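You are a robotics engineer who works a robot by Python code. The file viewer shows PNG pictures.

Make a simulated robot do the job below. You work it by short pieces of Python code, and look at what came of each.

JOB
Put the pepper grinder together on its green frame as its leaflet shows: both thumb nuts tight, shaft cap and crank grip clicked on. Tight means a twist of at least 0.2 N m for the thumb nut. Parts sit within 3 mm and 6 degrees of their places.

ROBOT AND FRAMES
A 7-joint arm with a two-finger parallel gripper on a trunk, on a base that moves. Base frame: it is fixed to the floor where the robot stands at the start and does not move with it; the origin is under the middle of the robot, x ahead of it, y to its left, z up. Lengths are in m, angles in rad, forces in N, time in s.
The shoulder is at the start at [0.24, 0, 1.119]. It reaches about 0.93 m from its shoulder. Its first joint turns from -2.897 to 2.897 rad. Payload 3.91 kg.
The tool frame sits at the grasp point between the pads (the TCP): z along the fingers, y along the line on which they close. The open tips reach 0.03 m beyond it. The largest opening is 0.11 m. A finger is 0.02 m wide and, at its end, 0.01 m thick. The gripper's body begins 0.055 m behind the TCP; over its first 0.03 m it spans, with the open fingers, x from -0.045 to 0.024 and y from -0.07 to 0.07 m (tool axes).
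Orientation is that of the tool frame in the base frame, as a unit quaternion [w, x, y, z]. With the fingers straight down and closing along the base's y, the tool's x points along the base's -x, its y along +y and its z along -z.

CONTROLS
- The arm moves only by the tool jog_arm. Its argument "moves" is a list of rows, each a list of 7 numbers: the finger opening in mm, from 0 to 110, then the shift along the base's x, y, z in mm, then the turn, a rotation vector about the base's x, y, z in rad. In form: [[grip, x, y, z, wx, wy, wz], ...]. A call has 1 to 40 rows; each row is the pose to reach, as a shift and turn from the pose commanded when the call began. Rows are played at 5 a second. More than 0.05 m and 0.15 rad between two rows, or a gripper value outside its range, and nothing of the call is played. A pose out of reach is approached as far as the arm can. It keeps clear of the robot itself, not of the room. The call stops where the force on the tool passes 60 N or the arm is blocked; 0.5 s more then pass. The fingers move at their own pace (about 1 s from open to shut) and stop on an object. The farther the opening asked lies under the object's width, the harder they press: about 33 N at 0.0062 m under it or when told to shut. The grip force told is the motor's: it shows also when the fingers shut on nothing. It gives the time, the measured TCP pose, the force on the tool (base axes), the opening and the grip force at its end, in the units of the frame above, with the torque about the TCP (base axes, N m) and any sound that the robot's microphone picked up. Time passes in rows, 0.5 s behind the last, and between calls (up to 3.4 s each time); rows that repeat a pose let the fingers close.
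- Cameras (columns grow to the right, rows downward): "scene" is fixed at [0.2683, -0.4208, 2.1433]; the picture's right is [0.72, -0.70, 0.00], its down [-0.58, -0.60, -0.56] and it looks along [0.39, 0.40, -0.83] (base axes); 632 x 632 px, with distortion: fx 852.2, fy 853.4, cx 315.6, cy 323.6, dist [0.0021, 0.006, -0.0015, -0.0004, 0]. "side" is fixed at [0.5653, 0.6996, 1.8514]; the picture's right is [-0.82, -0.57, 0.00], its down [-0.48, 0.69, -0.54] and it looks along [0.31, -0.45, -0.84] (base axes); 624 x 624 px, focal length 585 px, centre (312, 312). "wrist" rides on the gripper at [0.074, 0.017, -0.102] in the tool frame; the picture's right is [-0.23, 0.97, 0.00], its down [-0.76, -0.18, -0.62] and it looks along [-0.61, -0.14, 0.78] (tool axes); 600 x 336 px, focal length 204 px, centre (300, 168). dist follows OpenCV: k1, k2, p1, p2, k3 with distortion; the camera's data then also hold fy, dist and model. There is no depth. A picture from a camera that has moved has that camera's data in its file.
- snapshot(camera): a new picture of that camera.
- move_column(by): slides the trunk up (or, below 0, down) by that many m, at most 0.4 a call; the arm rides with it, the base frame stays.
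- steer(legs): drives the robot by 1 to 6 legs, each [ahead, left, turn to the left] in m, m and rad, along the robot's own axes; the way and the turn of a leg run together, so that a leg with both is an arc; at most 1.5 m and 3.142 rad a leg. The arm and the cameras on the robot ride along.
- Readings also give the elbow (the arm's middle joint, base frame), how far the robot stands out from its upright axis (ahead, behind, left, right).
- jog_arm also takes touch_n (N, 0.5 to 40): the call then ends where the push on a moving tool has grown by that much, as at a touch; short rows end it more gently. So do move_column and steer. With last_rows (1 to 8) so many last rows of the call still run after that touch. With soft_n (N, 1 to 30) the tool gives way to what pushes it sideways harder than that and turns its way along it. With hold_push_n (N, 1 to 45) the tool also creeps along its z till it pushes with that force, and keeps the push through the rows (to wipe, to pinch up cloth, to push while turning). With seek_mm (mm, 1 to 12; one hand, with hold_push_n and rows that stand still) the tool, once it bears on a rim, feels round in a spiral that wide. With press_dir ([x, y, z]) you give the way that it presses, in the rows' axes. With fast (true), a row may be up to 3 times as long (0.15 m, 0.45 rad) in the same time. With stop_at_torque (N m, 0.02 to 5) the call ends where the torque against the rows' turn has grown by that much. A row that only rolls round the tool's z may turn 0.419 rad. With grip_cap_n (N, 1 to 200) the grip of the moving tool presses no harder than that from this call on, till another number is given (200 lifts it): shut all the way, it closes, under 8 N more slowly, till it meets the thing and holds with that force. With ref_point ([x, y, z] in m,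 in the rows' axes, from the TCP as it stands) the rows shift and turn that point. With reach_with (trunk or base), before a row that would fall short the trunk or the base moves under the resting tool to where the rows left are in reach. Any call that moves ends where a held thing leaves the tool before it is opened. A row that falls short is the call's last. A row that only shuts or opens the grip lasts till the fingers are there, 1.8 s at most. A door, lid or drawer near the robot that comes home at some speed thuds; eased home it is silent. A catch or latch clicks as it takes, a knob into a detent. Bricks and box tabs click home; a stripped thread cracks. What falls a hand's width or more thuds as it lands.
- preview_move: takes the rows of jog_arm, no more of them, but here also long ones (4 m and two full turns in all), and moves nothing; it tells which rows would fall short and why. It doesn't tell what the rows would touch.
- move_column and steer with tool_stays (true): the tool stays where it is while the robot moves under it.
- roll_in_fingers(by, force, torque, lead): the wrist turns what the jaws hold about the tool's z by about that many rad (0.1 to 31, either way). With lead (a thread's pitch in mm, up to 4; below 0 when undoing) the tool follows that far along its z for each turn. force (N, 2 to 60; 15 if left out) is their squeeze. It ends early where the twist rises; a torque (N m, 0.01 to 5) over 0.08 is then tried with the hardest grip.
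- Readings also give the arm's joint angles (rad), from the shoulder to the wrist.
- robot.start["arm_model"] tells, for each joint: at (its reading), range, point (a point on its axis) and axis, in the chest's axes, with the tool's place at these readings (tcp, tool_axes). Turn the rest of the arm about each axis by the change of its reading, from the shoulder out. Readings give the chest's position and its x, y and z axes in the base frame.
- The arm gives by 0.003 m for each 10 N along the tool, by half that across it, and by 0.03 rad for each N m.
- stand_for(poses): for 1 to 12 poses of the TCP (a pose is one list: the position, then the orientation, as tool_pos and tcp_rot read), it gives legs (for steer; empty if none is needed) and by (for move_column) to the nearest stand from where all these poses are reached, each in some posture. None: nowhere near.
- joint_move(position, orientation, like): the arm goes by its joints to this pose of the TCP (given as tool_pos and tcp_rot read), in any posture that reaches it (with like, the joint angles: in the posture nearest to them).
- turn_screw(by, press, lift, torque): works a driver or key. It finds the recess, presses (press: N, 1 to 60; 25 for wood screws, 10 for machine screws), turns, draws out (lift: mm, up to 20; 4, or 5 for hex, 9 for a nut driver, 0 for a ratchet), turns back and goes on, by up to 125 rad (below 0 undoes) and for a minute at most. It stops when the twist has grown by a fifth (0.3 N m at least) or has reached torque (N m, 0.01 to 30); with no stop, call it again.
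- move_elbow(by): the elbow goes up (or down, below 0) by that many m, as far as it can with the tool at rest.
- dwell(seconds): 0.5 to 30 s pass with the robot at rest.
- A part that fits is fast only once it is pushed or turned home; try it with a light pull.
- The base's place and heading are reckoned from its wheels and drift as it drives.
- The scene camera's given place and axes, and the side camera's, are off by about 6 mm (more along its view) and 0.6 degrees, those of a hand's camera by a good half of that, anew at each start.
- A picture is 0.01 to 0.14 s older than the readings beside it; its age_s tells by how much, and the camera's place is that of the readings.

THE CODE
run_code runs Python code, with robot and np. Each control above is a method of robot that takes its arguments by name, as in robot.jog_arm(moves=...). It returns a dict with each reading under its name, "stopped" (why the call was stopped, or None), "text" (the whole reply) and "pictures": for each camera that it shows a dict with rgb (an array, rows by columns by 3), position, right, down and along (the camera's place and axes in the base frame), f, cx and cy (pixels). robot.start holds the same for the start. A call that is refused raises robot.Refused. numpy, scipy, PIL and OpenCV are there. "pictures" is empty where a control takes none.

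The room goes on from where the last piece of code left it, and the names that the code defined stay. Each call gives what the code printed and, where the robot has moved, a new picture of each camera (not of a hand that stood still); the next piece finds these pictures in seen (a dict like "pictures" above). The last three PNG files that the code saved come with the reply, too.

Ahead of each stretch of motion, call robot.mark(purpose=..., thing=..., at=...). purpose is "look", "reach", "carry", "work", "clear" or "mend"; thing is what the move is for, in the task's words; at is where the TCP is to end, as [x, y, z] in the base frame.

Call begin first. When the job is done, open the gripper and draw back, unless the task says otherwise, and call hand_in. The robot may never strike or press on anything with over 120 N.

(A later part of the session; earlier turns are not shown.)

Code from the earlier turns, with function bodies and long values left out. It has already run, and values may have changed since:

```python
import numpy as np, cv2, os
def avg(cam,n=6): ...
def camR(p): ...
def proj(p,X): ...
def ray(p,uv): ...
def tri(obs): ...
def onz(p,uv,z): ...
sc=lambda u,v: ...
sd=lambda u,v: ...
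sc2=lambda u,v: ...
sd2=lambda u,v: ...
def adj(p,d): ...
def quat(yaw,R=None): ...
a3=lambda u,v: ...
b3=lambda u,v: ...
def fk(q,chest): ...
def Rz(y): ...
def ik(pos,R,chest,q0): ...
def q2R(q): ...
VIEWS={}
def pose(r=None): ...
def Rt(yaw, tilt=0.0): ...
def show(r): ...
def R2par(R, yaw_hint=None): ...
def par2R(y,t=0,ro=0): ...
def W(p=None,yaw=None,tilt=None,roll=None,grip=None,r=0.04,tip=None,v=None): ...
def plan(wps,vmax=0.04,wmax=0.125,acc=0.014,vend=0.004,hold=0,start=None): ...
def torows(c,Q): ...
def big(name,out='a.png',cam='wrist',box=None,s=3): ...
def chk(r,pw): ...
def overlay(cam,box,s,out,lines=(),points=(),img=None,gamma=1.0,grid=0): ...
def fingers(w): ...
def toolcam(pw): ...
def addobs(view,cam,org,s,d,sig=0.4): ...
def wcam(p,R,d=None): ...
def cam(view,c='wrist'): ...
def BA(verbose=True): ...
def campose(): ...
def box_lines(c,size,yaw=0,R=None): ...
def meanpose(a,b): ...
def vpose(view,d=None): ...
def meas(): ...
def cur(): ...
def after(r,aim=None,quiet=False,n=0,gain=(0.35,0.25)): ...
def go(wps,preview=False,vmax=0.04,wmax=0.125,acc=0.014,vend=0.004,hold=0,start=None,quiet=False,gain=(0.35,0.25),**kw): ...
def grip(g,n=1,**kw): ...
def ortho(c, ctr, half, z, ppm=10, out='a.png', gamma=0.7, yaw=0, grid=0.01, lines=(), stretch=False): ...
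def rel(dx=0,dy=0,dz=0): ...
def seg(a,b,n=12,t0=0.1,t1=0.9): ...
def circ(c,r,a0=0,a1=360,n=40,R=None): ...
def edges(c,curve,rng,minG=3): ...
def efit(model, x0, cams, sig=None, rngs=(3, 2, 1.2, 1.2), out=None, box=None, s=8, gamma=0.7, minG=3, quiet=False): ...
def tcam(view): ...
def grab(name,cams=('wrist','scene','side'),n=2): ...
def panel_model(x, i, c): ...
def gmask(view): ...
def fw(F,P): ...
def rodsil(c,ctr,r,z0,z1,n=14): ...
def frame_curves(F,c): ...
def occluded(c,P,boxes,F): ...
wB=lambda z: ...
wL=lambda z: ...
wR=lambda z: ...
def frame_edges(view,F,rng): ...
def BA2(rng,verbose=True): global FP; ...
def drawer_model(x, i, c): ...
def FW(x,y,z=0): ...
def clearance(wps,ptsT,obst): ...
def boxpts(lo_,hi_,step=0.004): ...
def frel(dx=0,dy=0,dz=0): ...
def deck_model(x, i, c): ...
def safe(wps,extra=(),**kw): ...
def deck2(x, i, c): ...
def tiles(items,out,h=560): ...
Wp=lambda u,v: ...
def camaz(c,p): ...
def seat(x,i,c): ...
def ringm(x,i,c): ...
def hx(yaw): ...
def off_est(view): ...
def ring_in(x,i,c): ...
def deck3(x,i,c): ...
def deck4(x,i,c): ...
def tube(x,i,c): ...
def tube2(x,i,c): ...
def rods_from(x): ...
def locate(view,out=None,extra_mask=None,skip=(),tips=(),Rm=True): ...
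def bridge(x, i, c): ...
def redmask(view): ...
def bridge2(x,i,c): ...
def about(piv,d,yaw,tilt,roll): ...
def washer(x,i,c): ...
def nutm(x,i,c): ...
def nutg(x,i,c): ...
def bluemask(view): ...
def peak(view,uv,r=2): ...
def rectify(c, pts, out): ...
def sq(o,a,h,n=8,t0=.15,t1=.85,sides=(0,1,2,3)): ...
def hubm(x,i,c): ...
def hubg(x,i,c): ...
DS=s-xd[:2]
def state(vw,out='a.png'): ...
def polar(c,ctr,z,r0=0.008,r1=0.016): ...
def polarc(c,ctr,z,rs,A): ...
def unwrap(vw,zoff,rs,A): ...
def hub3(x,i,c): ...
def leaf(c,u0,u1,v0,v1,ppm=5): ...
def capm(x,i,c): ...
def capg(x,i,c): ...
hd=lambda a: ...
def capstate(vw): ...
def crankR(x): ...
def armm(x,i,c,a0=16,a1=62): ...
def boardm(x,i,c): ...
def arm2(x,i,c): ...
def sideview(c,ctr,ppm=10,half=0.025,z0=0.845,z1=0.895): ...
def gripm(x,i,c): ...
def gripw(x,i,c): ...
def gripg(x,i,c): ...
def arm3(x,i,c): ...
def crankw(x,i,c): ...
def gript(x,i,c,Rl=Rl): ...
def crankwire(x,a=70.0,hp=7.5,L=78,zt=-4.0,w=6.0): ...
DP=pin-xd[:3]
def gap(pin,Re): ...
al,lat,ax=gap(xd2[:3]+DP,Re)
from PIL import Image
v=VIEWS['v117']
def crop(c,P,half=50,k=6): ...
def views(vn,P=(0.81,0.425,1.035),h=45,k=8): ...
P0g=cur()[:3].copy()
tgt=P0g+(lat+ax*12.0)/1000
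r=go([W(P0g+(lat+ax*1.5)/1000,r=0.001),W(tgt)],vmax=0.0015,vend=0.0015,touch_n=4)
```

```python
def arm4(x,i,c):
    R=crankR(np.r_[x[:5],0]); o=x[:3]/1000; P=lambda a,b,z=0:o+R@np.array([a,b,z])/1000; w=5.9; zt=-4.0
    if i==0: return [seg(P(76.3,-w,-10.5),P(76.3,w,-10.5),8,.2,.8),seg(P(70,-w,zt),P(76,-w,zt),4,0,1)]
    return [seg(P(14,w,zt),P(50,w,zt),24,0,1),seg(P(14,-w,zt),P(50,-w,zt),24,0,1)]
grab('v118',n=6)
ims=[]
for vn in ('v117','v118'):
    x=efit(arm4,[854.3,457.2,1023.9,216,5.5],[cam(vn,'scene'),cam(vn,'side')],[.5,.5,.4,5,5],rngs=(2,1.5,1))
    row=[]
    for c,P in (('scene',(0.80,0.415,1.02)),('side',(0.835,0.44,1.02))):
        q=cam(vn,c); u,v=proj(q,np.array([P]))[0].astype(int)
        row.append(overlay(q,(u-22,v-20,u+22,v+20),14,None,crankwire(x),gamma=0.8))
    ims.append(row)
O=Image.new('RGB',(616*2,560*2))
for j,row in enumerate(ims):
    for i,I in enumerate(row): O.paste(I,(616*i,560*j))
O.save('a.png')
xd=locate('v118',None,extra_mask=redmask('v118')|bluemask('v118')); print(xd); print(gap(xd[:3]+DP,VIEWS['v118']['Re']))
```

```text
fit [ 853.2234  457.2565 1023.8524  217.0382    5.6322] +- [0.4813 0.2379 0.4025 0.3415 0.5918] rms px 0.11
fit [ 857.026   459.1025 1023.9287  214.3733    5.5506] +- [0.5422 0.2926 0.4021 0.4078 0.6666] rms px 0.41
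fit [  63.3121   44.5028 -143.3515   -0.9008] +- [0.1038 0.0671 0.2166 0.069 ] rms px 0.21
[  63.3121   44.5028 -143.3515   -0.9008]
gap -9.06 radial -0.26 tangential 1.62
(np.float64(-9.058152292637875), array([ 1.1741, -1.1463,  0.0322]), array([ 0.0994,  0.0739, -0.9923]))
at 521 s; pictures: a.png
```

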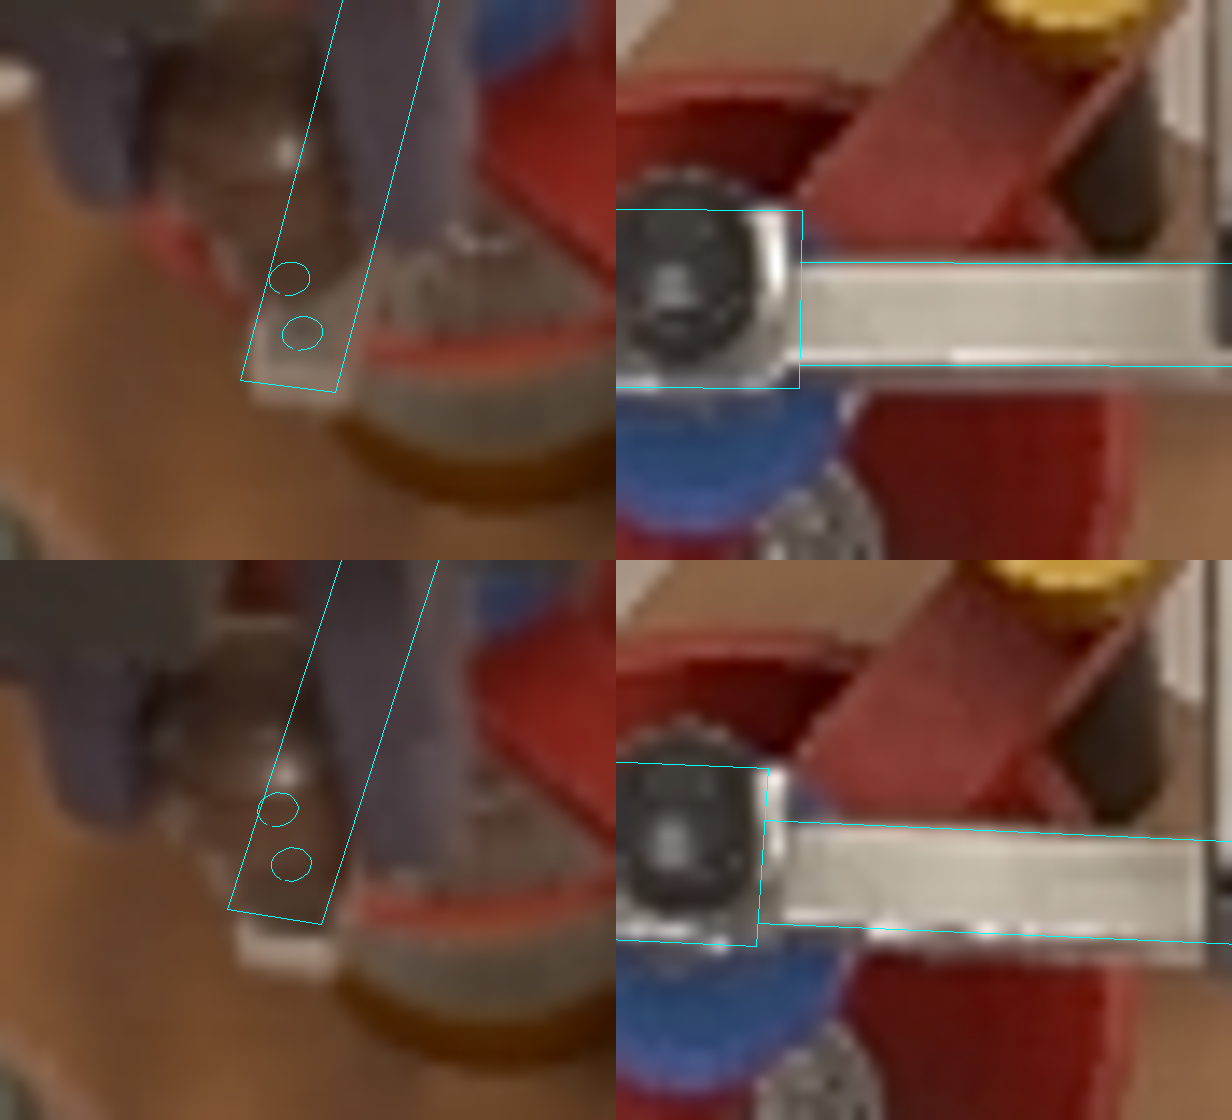

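```python
P1g=cur()[:3].copy()
tg=np.r_[hd(306.5)[:2],0]
r=go([W(P1g+(ax*4+tg*1.0)/1000,r=0.002),W(P1g+(ax*19+tg*1.5)/1000)],vmax=0.0012,vend=0.001,touch_n=12)
print([l for l in r['text'].split('\n') if 'heard' in l or 'stop' in l])
grab('v119',n=4); views('v119')
print('along',(cur()[:3]-P0g)@ax*1000)
```

```text
t 524.1 stop stopped in row 13: the force on the tool changed by as much as was asked; the commanded pose now lies on the row's line, as far along as the tool got | tcp [0.7944 0.4128 1.0544] tip [0.7973 0.415  1.0246] yaw -143.56 z [ 0.0975  0.0741 -0.9925] 
   F [-2.3, -1.6, 2.2] T [-0.05, 0.07, 0.01] w 0.0265 gf 32.3 q [-1.88, 1.751, 1.276, 2.145, 1.358, 1.644, -0.939]
    ["joints allow a turn about the tool's z of: [3.84, -1.92]", 'heard: snap, pop', "stopped in row 13: the force on the tool changed by as much as was asked; the commanded pose now lies on the row's line, as far along as the tool got"]
    meas [  0.7939   0.4124   1.0548 216.3046   7.0936   0.0801] err mm [-2.33 -1.12  8.14] deg [-0.13 -0.02  0.05] rd-m [ 0.5  0.4 -0.4] 16 rows
['heard: snap, pop', "stopped in row 13: the force on the tool changed by as much as was asked; the commanded pose now lies on the row's line, as far along as the tool got"]
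along 22.557060717199136
at 524 s; pictures: scene, wrist, side, fx.png, wr.png
```

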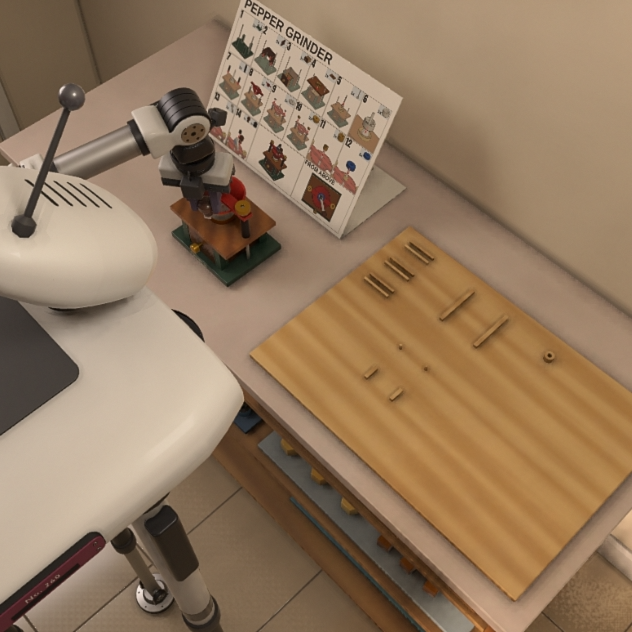

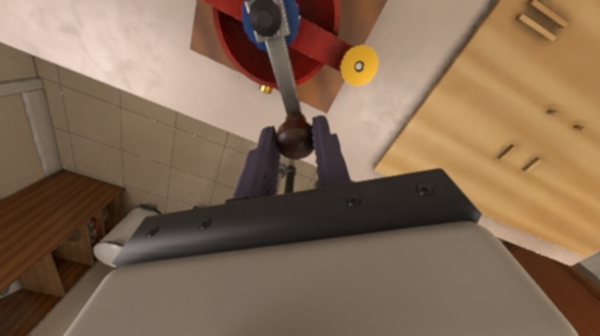

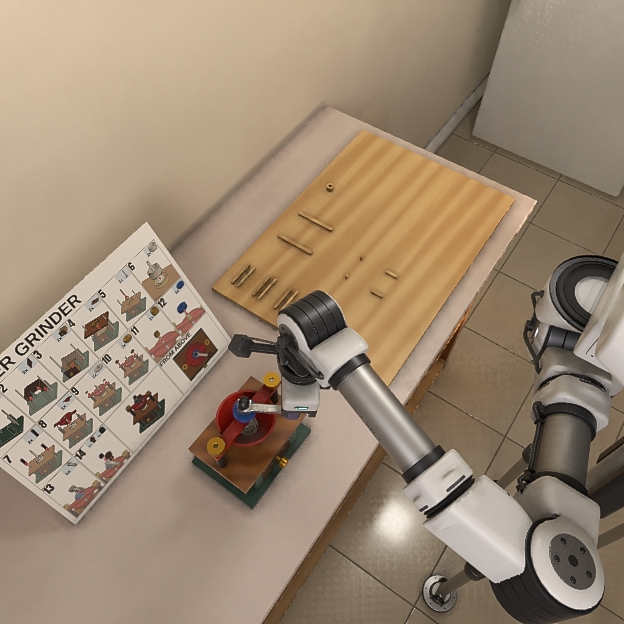

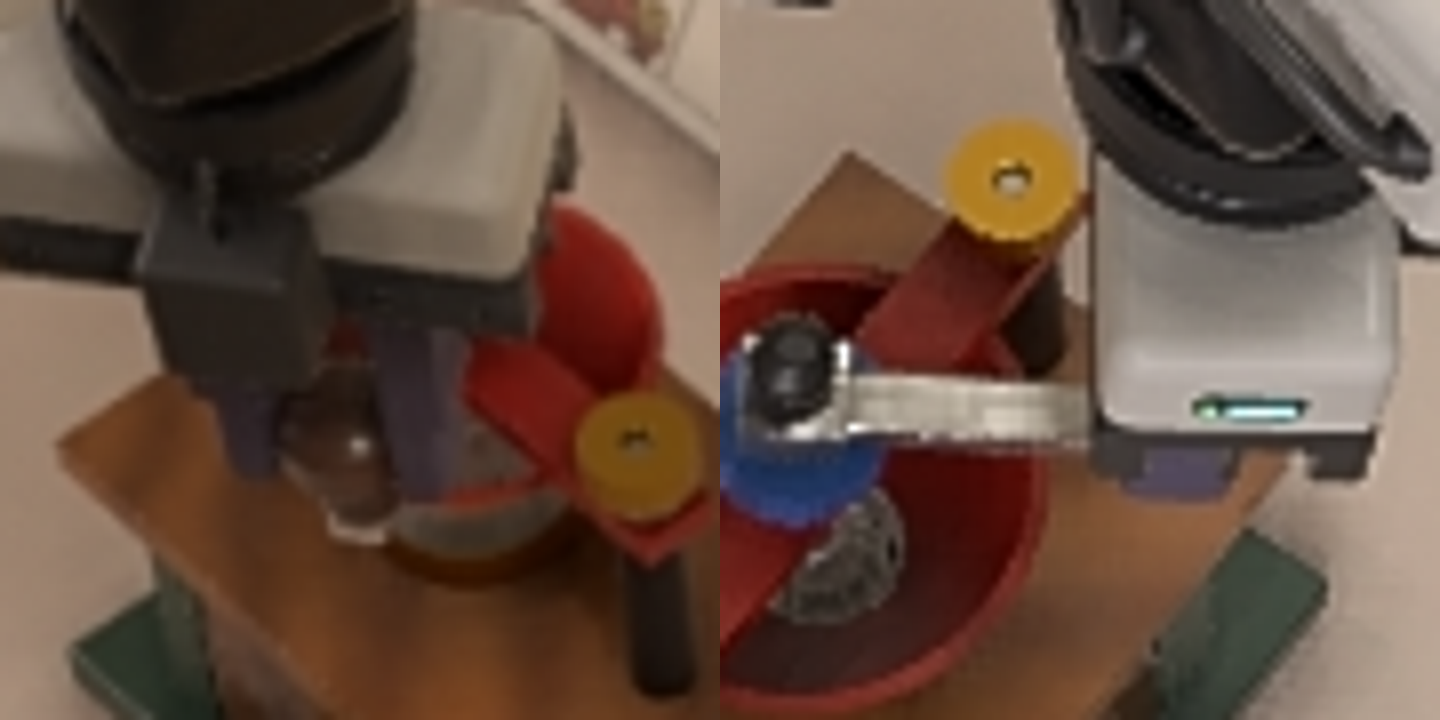

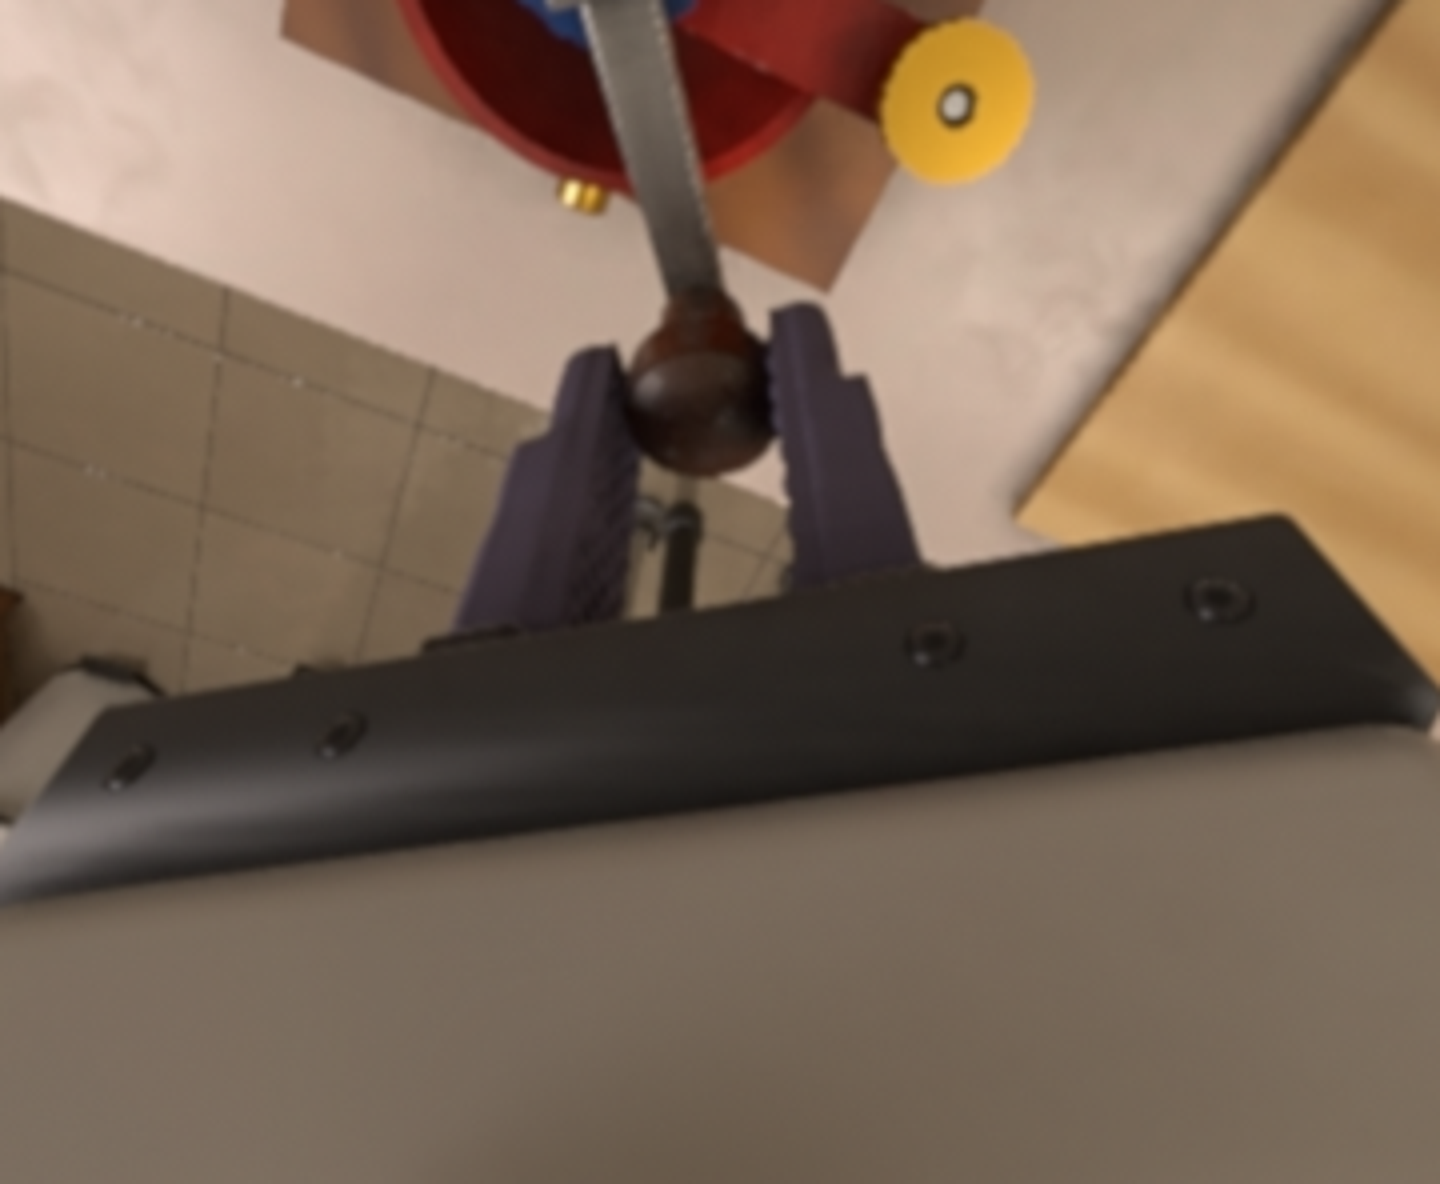

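```python
O=Image.new('RGB',(3*480,2*560))
for i,vn in enumerate(('v117','v118','v119')):
    O.paste(overlay(cam(vn,'side'),(229,388,259,423),16,None,gamma=0.7),(480*i,0))
    O.paste(overlay(cam(vn),(236,0,304,70),7,None,gamma=0.7),(480*i,560))
O.save('a.png')
O=Image.new('RGB',(3*480,560))
for i,vn in enumerate(('v117','v118','v119')):
    O.paste(overlay(cam(vn,'scene'),(196,190,226,225),16,None,gamma=0.7),(480*i,0))
O.save('b.png')
```

```text
at 524 s; pictures: a.png, b.png
```

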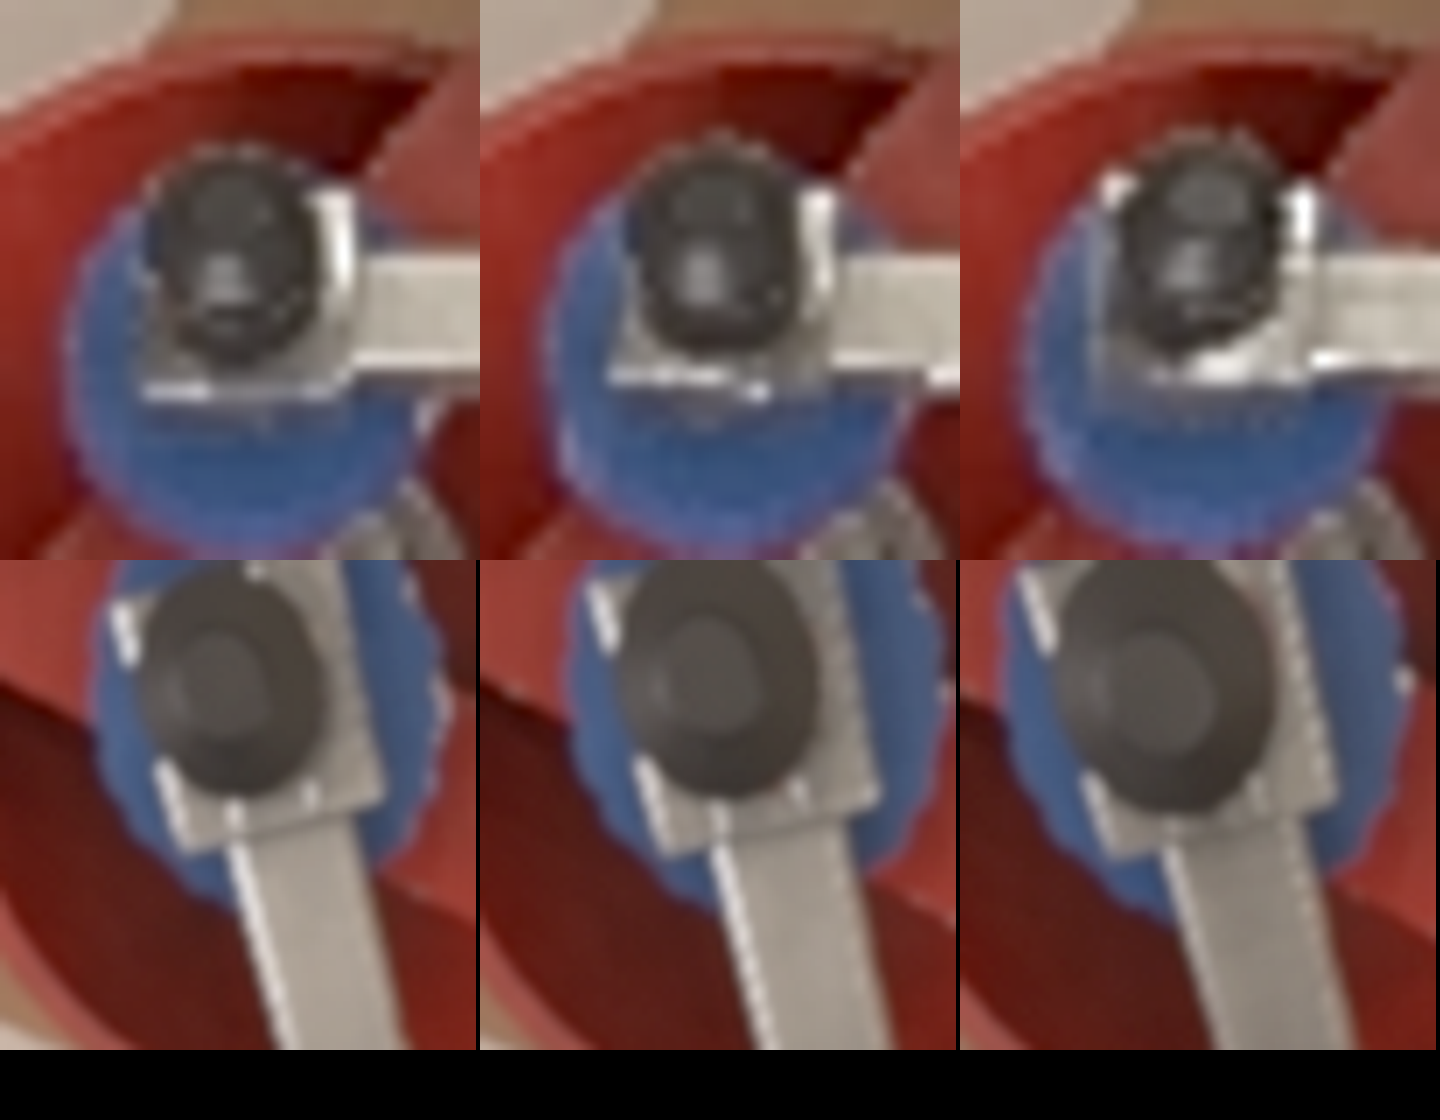

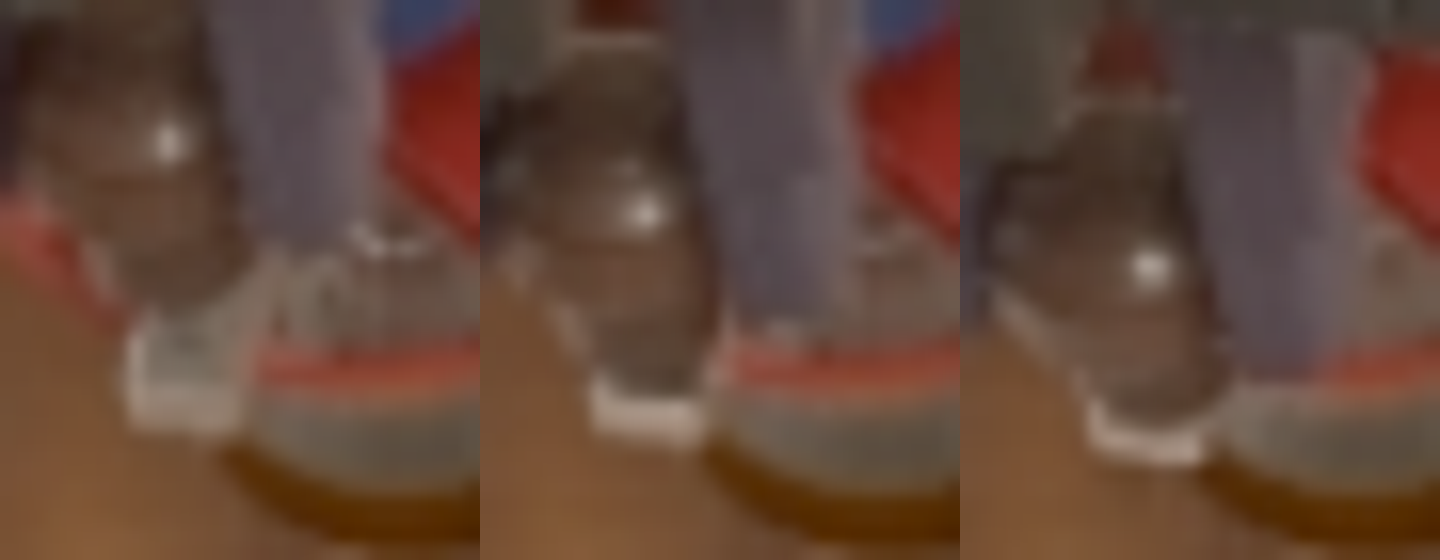

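```python
print(DS,DP)
for vn in ('v117','v118','v119'):
    xd=locate(vn,None,extra_mask=redmask(vn)|bluemask(vn)); t=tcam(vn)
    print(vn,'TCP by deck',np.array([856.4,459.0,922.7])-xd[:3],'est',VIEWS[vn]['est'][:3]*1000)
    VIEWS[vn]['xd']=xd
```

```text
[-0.7811 -0.8549] [-58.6942 -43.0624 103.6695]
fit [  62.683    46.8536 -155.6453   -0.8553] +- [0.0996 0.0691 0.2294 0.068 ] rms px 0.21
v117 TCP by deck [ 793.717   412.1464 1078.3453] est [ 793.1261  411.8456 1077.4161]
fit [  63.3121   44.5028 -143.3515   -0.9008] +- [0.1038 0.0671 0.2166 0.069 ] rms px 0.21
v118 TCP by deck [ 793.0879  414.4972 1066.0515] est [ 793.416   413.2964 1065.5171]
fit [  62.6292   46.2131 -133.6353   -0.9505] +- [0.1078 0.0664 0.2117 0.0715] rms px 0.19
v119 TCP by deck [ 793.7708  412.7869 1056.3353] est [ 793.8545  412.3762 1054.7976]
at 524 s; pictures: none, as the robot has not moved
```

```python
DK=np.array([856.4,459.0,922.7])
def dcam(vn):
    V=VIEWS[vn]; c=wcam((DK-V['xd'][:3])/1000,V['Re']); c['rgb']=V['wrist']['rgb']; return c
def crk(x,i,c):
    if i==0: return crankw(np.r_[x[:5],5.9,4.0,52],0,c)
    return arm4(x,i-1,c)
XC={}
for vn,t0 in (('v117',4.7),('v118',5.5),('v119',10.0)):
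    XC[vn]=efit(crk,[854.3,457.5,1024.2,215.5,t0],[dcam(vn),cam(vn,'scene'),cam(vn,'side')],[2,2,1.5,5,5],rngs=(2.5,1.5,1),out='a.png' if vn=='v119' else None,s=10)
```

```text
fit [ 855.0443  457.5101 1022.1554  216.8286    5.6021] +- [0.1029 0.0965 0.4553 0.1942 0.6681] rms px 0.43
fit [ 854.5812  457.2911 1024.6155  215.0995    8.9742] +- [0.1314 0.1185 0.5668 0.1787 0.8209] rms px 0.61
fit [ 854.4213  456.8769 1024.6313  215.3096   10.8542] +- [0.0848 0.1233 0.4961 0.2295 0.9007] rms px 0.51
at 524 s; pictures: a.png
```

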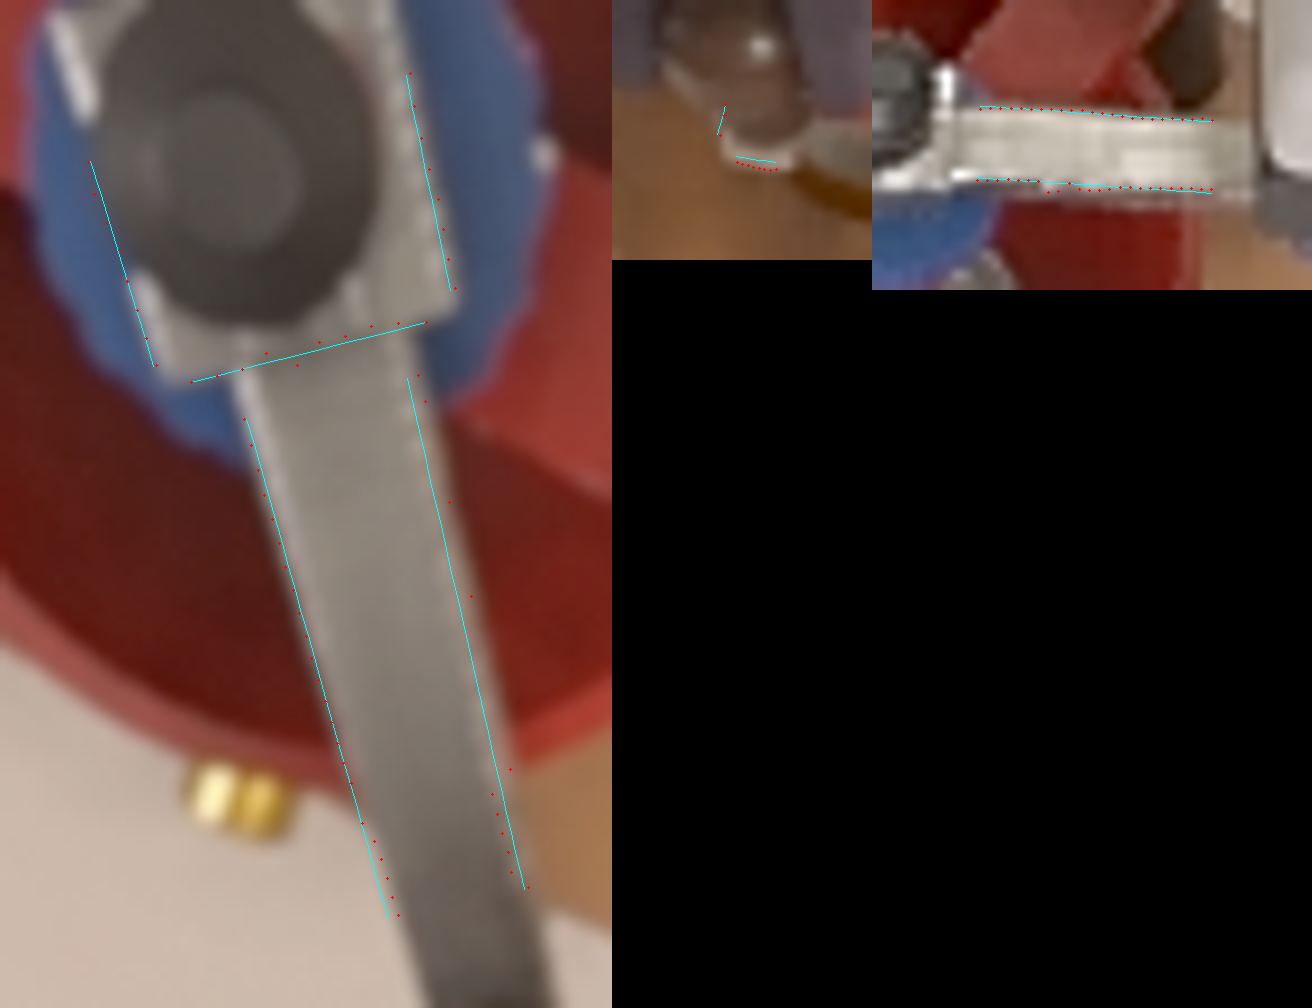

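```python
x0=XC['v119'].copy(); x0[4]=11.0
T0=DK-VIEWS['v119']['xd'][:3]; off=cur()[:3]*1000-T0
Rc0=crankR(np.r_[x0[:5],0]); Tl=Rc0.T@(T0-x0[:3]); print('TCP in crank frame',Tl)
c0=cur()
def handfor(hub,head,tilt):
    Rc=crankR(np.r_[hub,head,tilt,0]); p=(np.array(hub)+Rc@Tl+off)/1000
    return W(p,yaw=c0[3]+head-x0[3],tilt=c0[4]+tilt-x0[4],r=0.002)
hub1=np.array([855.3,457.9,1023.0])
wps=[handfor(x0[:3]+(hub1-x0[:3])*s,x0[3]+(219-x0[3])*s**1.5,x0[4]+(0.5-x0[4])*s) for s in (0.33,0.66,1.0)]
for w in wps: print(w['p'],w['yaw'],w['tilt'])
robot.mark(purpose='work',thing='crank grip',at=[float(a) for a in wps[-1]['p']])
r=go(wps,vmax=0.003,wmax=0.03,vend=0.0015,touch_n=7)
print([l for l in r['text'].split('\n') if 'heard' in l or 'stop' in l])
def state(vn,g,n=5):
    grab(vn,n=n); xd=locate(vn,None,extra_mask=redmask(vn)|bluemask(vn)); VIEWS[vn]['xd']=xd; print('TCP by deck',DK-xd[:3])
    XC[vn]=efit(crk,g,[dcam(vn),cam(vn,'scene'),cam(vn,'side')],[2,2,1.5,5,5],rngs=(2.5,1.5,1),out='a.png',s=10)
state('v120',[855.3,457.9,1023,219,1]); views('v120')
```

```text
TCP in crank frame [67.5502  0.9236 45.4279]
[0.7963 0.4132 1.0587] 217.00423077137702 3.628589754297739
[0.7995 0.4136 1.0625] 218.2833902639079 0.16358975429773714
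[0.8032 0.414  1.0663] 219.9950580828944 -3.4064102457022623
t 525.8 stop None | tcp [0.8049 0.4151 1.0674] tip [0.8034 0.4141 1.0375] yaw -139.88 z [-0.049  -0.0349 -0.9982] 
   F [-2.5, -0.9, 2.3] T [0.06, -0.03, 0.0] w 0.0265 gf 32.6 q [-1.78, 1.792, 1.314, 1.981, 1.215, 1.751, -0.96]
    ["joints allow a turn about the tool's z of: [4.014, -1.222]"]
    meas [  0.8052   0.4152   1.0673 220.1046  -3.4283   0.2691] err mm [2.01 1.2  0.99] deg [ 0.11 -0.02  0.19] rd-m [-0.3 -0.1  0.1] 7 rows
[]
fit [  51.8383   43.1994 -144.908    -0.9677] +- [0.1268 0.0782 0.2468 0.0696] rms px 0.16
TCP by deck [ 804.5617  415.8006 1067.608 ]
fit [ 855.9318  458.7065 1023.807   220.025     2.2836] +- [0.1931 0.1437 0.4549 0.1865 0.8108] rms px 0.55
at 526 s; pictures: scene, wrist, side, a.png, fx.png, wr.png
```

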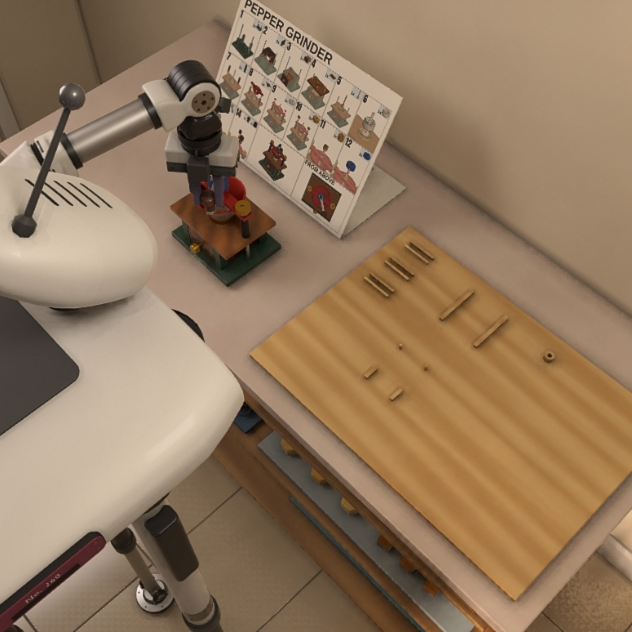

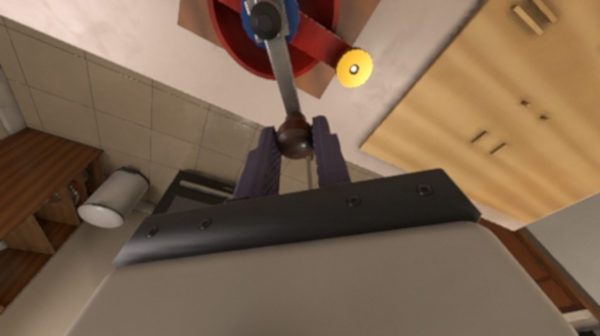

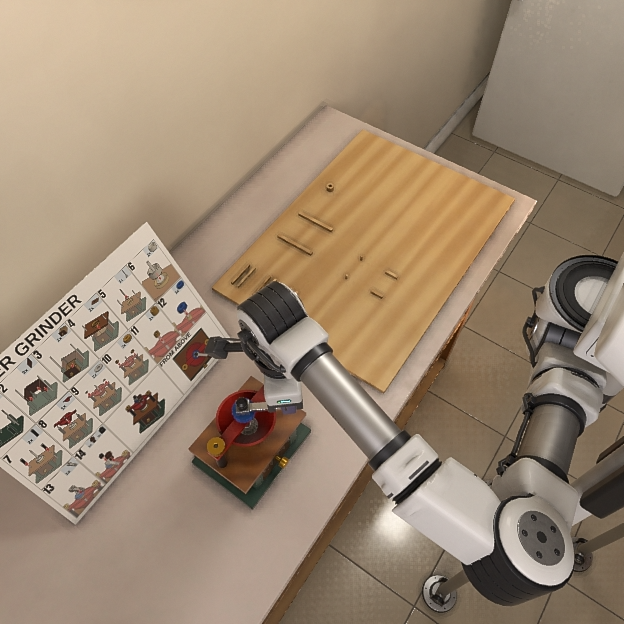

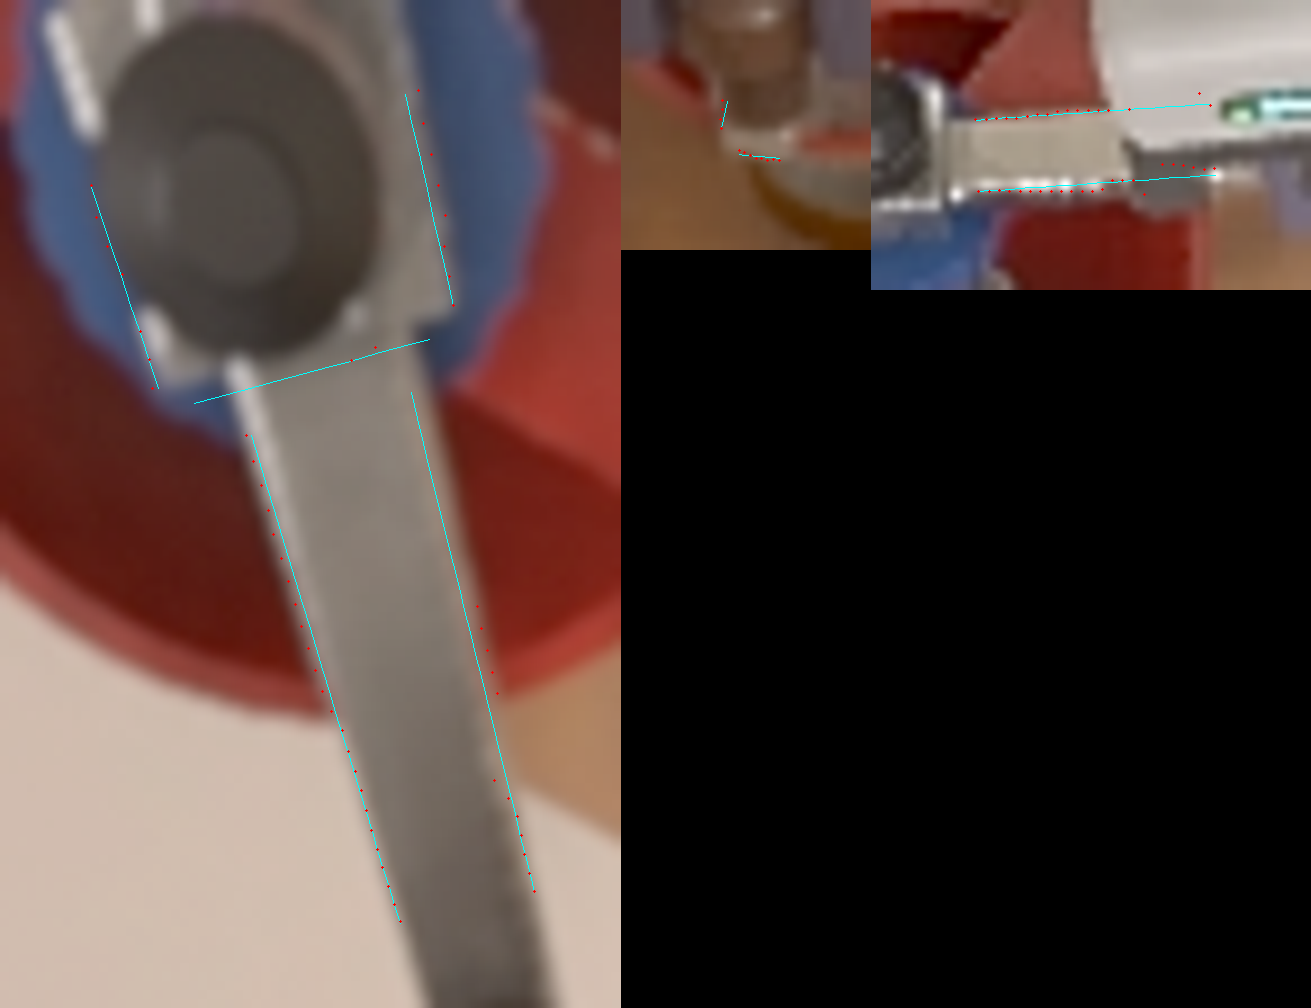

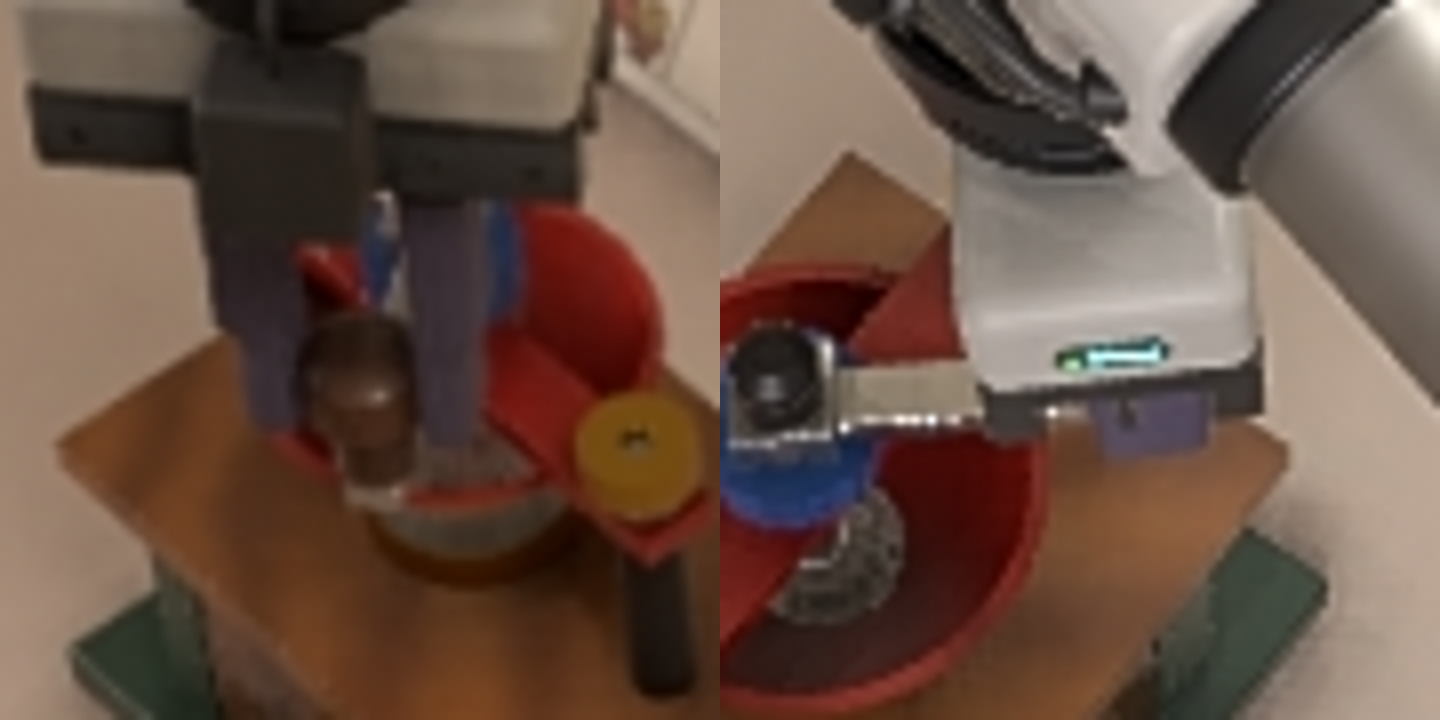

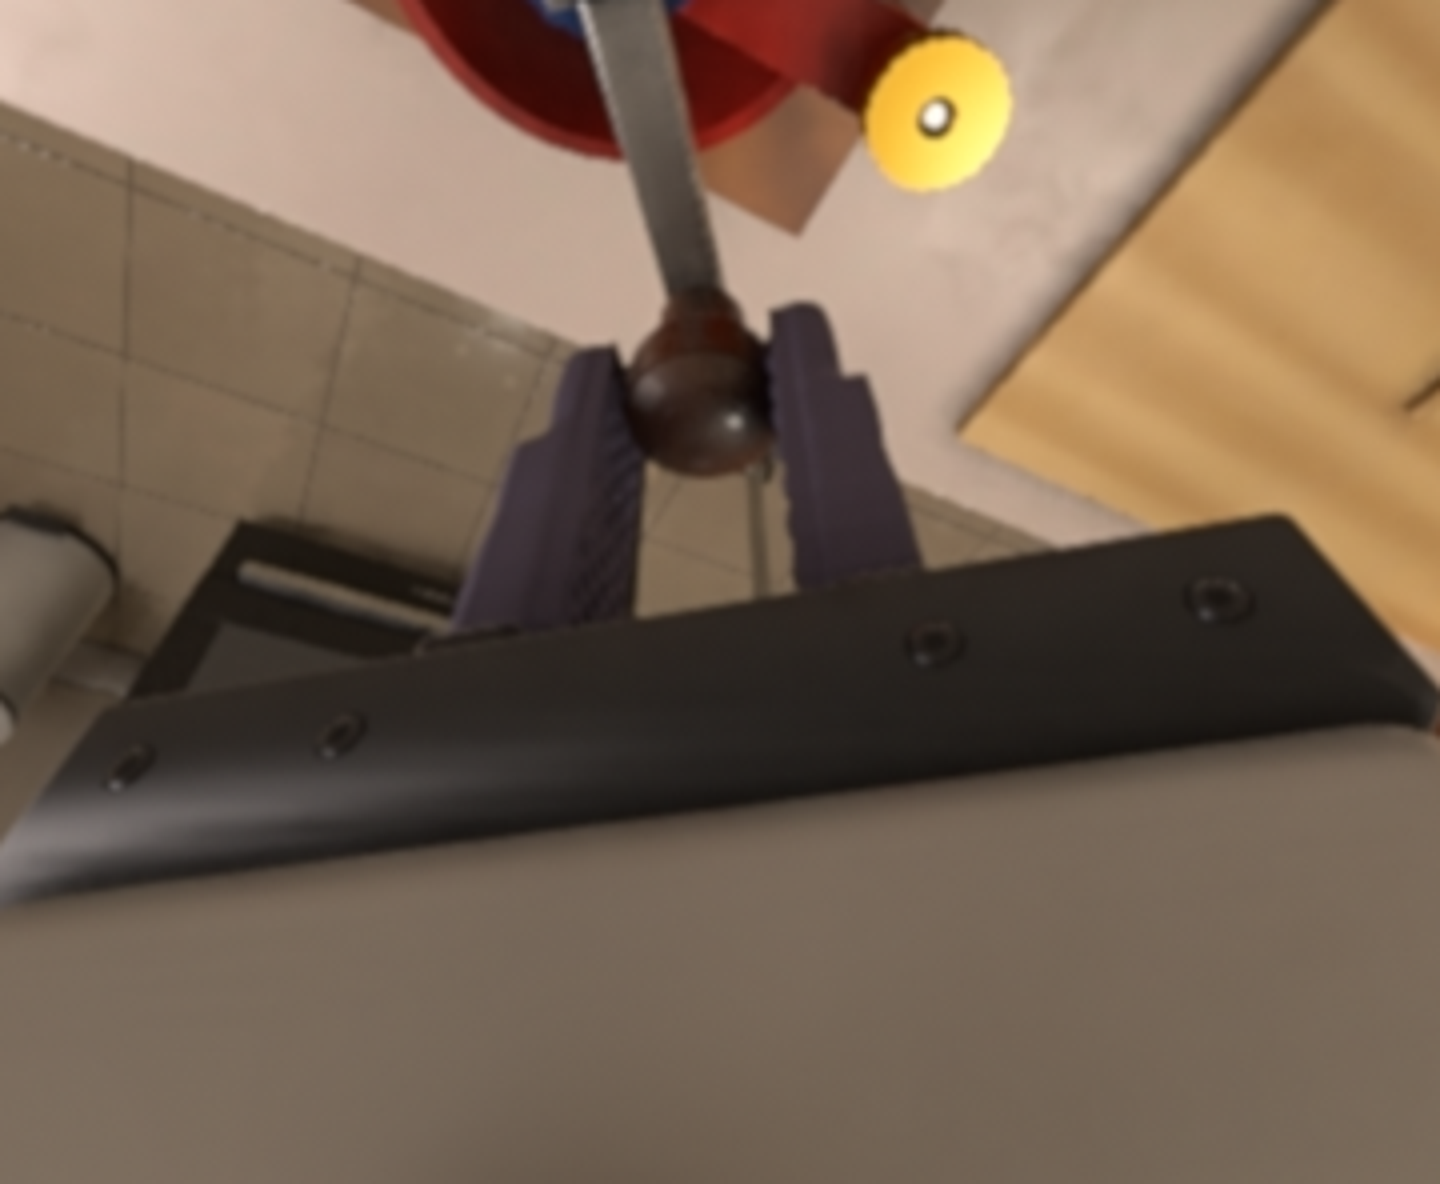

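```python
P2g=cur()[:3].copy()
h3=lambda a:np.r_[hd(a)[:2],0]
m=meas()
print(cur(),m)
r=go([W(P2g+(h3(219)*1.0+h3(129)*0.6+np.array([0,0,3.5]))/1000)],vmax=0.0012,vend=0.001,hold=2,touch_n=7)
print([l for l in r['text'].split('\n') if 'heard' in l or 'stop' in l])
grab('v121',n=5); xd=locate('v121',None,extra_mask=redmask('v121')|bluemask('v121')); VIEWS['v121']['xd']=xd; print('TCP by deck',DK-xd[:3])
def cmp(vs):
    O=Image.new('RGB',(len(vs)*480,560+980))
    for i,vn in enumerate(vs):
        O.paste(overlay(cam(vn,'side'),(229,388,259,423),16,None,gamma=0.7),(480*i,0))
        O.paste(overlay(cam(vn),(240,0,308,140),7,None,gamma=0.7),(480*i,560))
    O.save('a.png')
    O=Image.new('RGB',(len(vs)*480,560))
    for i,vn in enumerate(vs):
        O.paste(overlay(cam(vn,'scene'),(196,187,226,222),16,None,gamma=0.7),(480*i,0))
    O.save('b.png')
cmp(('v119','v120','v121'))
```

```text
[  0.8039   0.4144   1.0666 220.0225  -3.4119   0.1273   0.    ] [  0.8052   0.4152   1.0673 220.1046  -3.4283   0.2691]
t 527.2 stop None | tcp [0.8039 0.4148 1.0693] tip [0.8025 0.4137 1.0394] yaw -139.87 z [-0.0457 -0.038  -0.9982] 
   F [-0.7, -0.2, -0.2] T [0.0, 0.04, 0.01] w 0.0265 gf 32.8 q [-1.78, 1.794, 1.307, 1.977, 1.21, 1.754, -0.958]
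    ['mean force: [-0.06, -0.26, -0.87]', "joints allow a turn about the tool's z of: [4.014, -1.047]"]
    meas [  0.8038   0.415    1.0695 220.0473  -3.4594   0.0955] err mm [ 1.12  0.7  -0.61] deg [ 0.02 -0.05 -0.03] rd-m [ 0.1 -0.2 -0.2] 6 rows
[]
fit [  51.8947   43.7387 -147.4185   -0.9547] +- [0.1316 0.0797 0.2571 0.0734] rms px 0.25
TCP by deck [ 804.5053  415.2613 1070.1185]
at 527 s; pictures: scene, wrist, side, a.png, b.png
```

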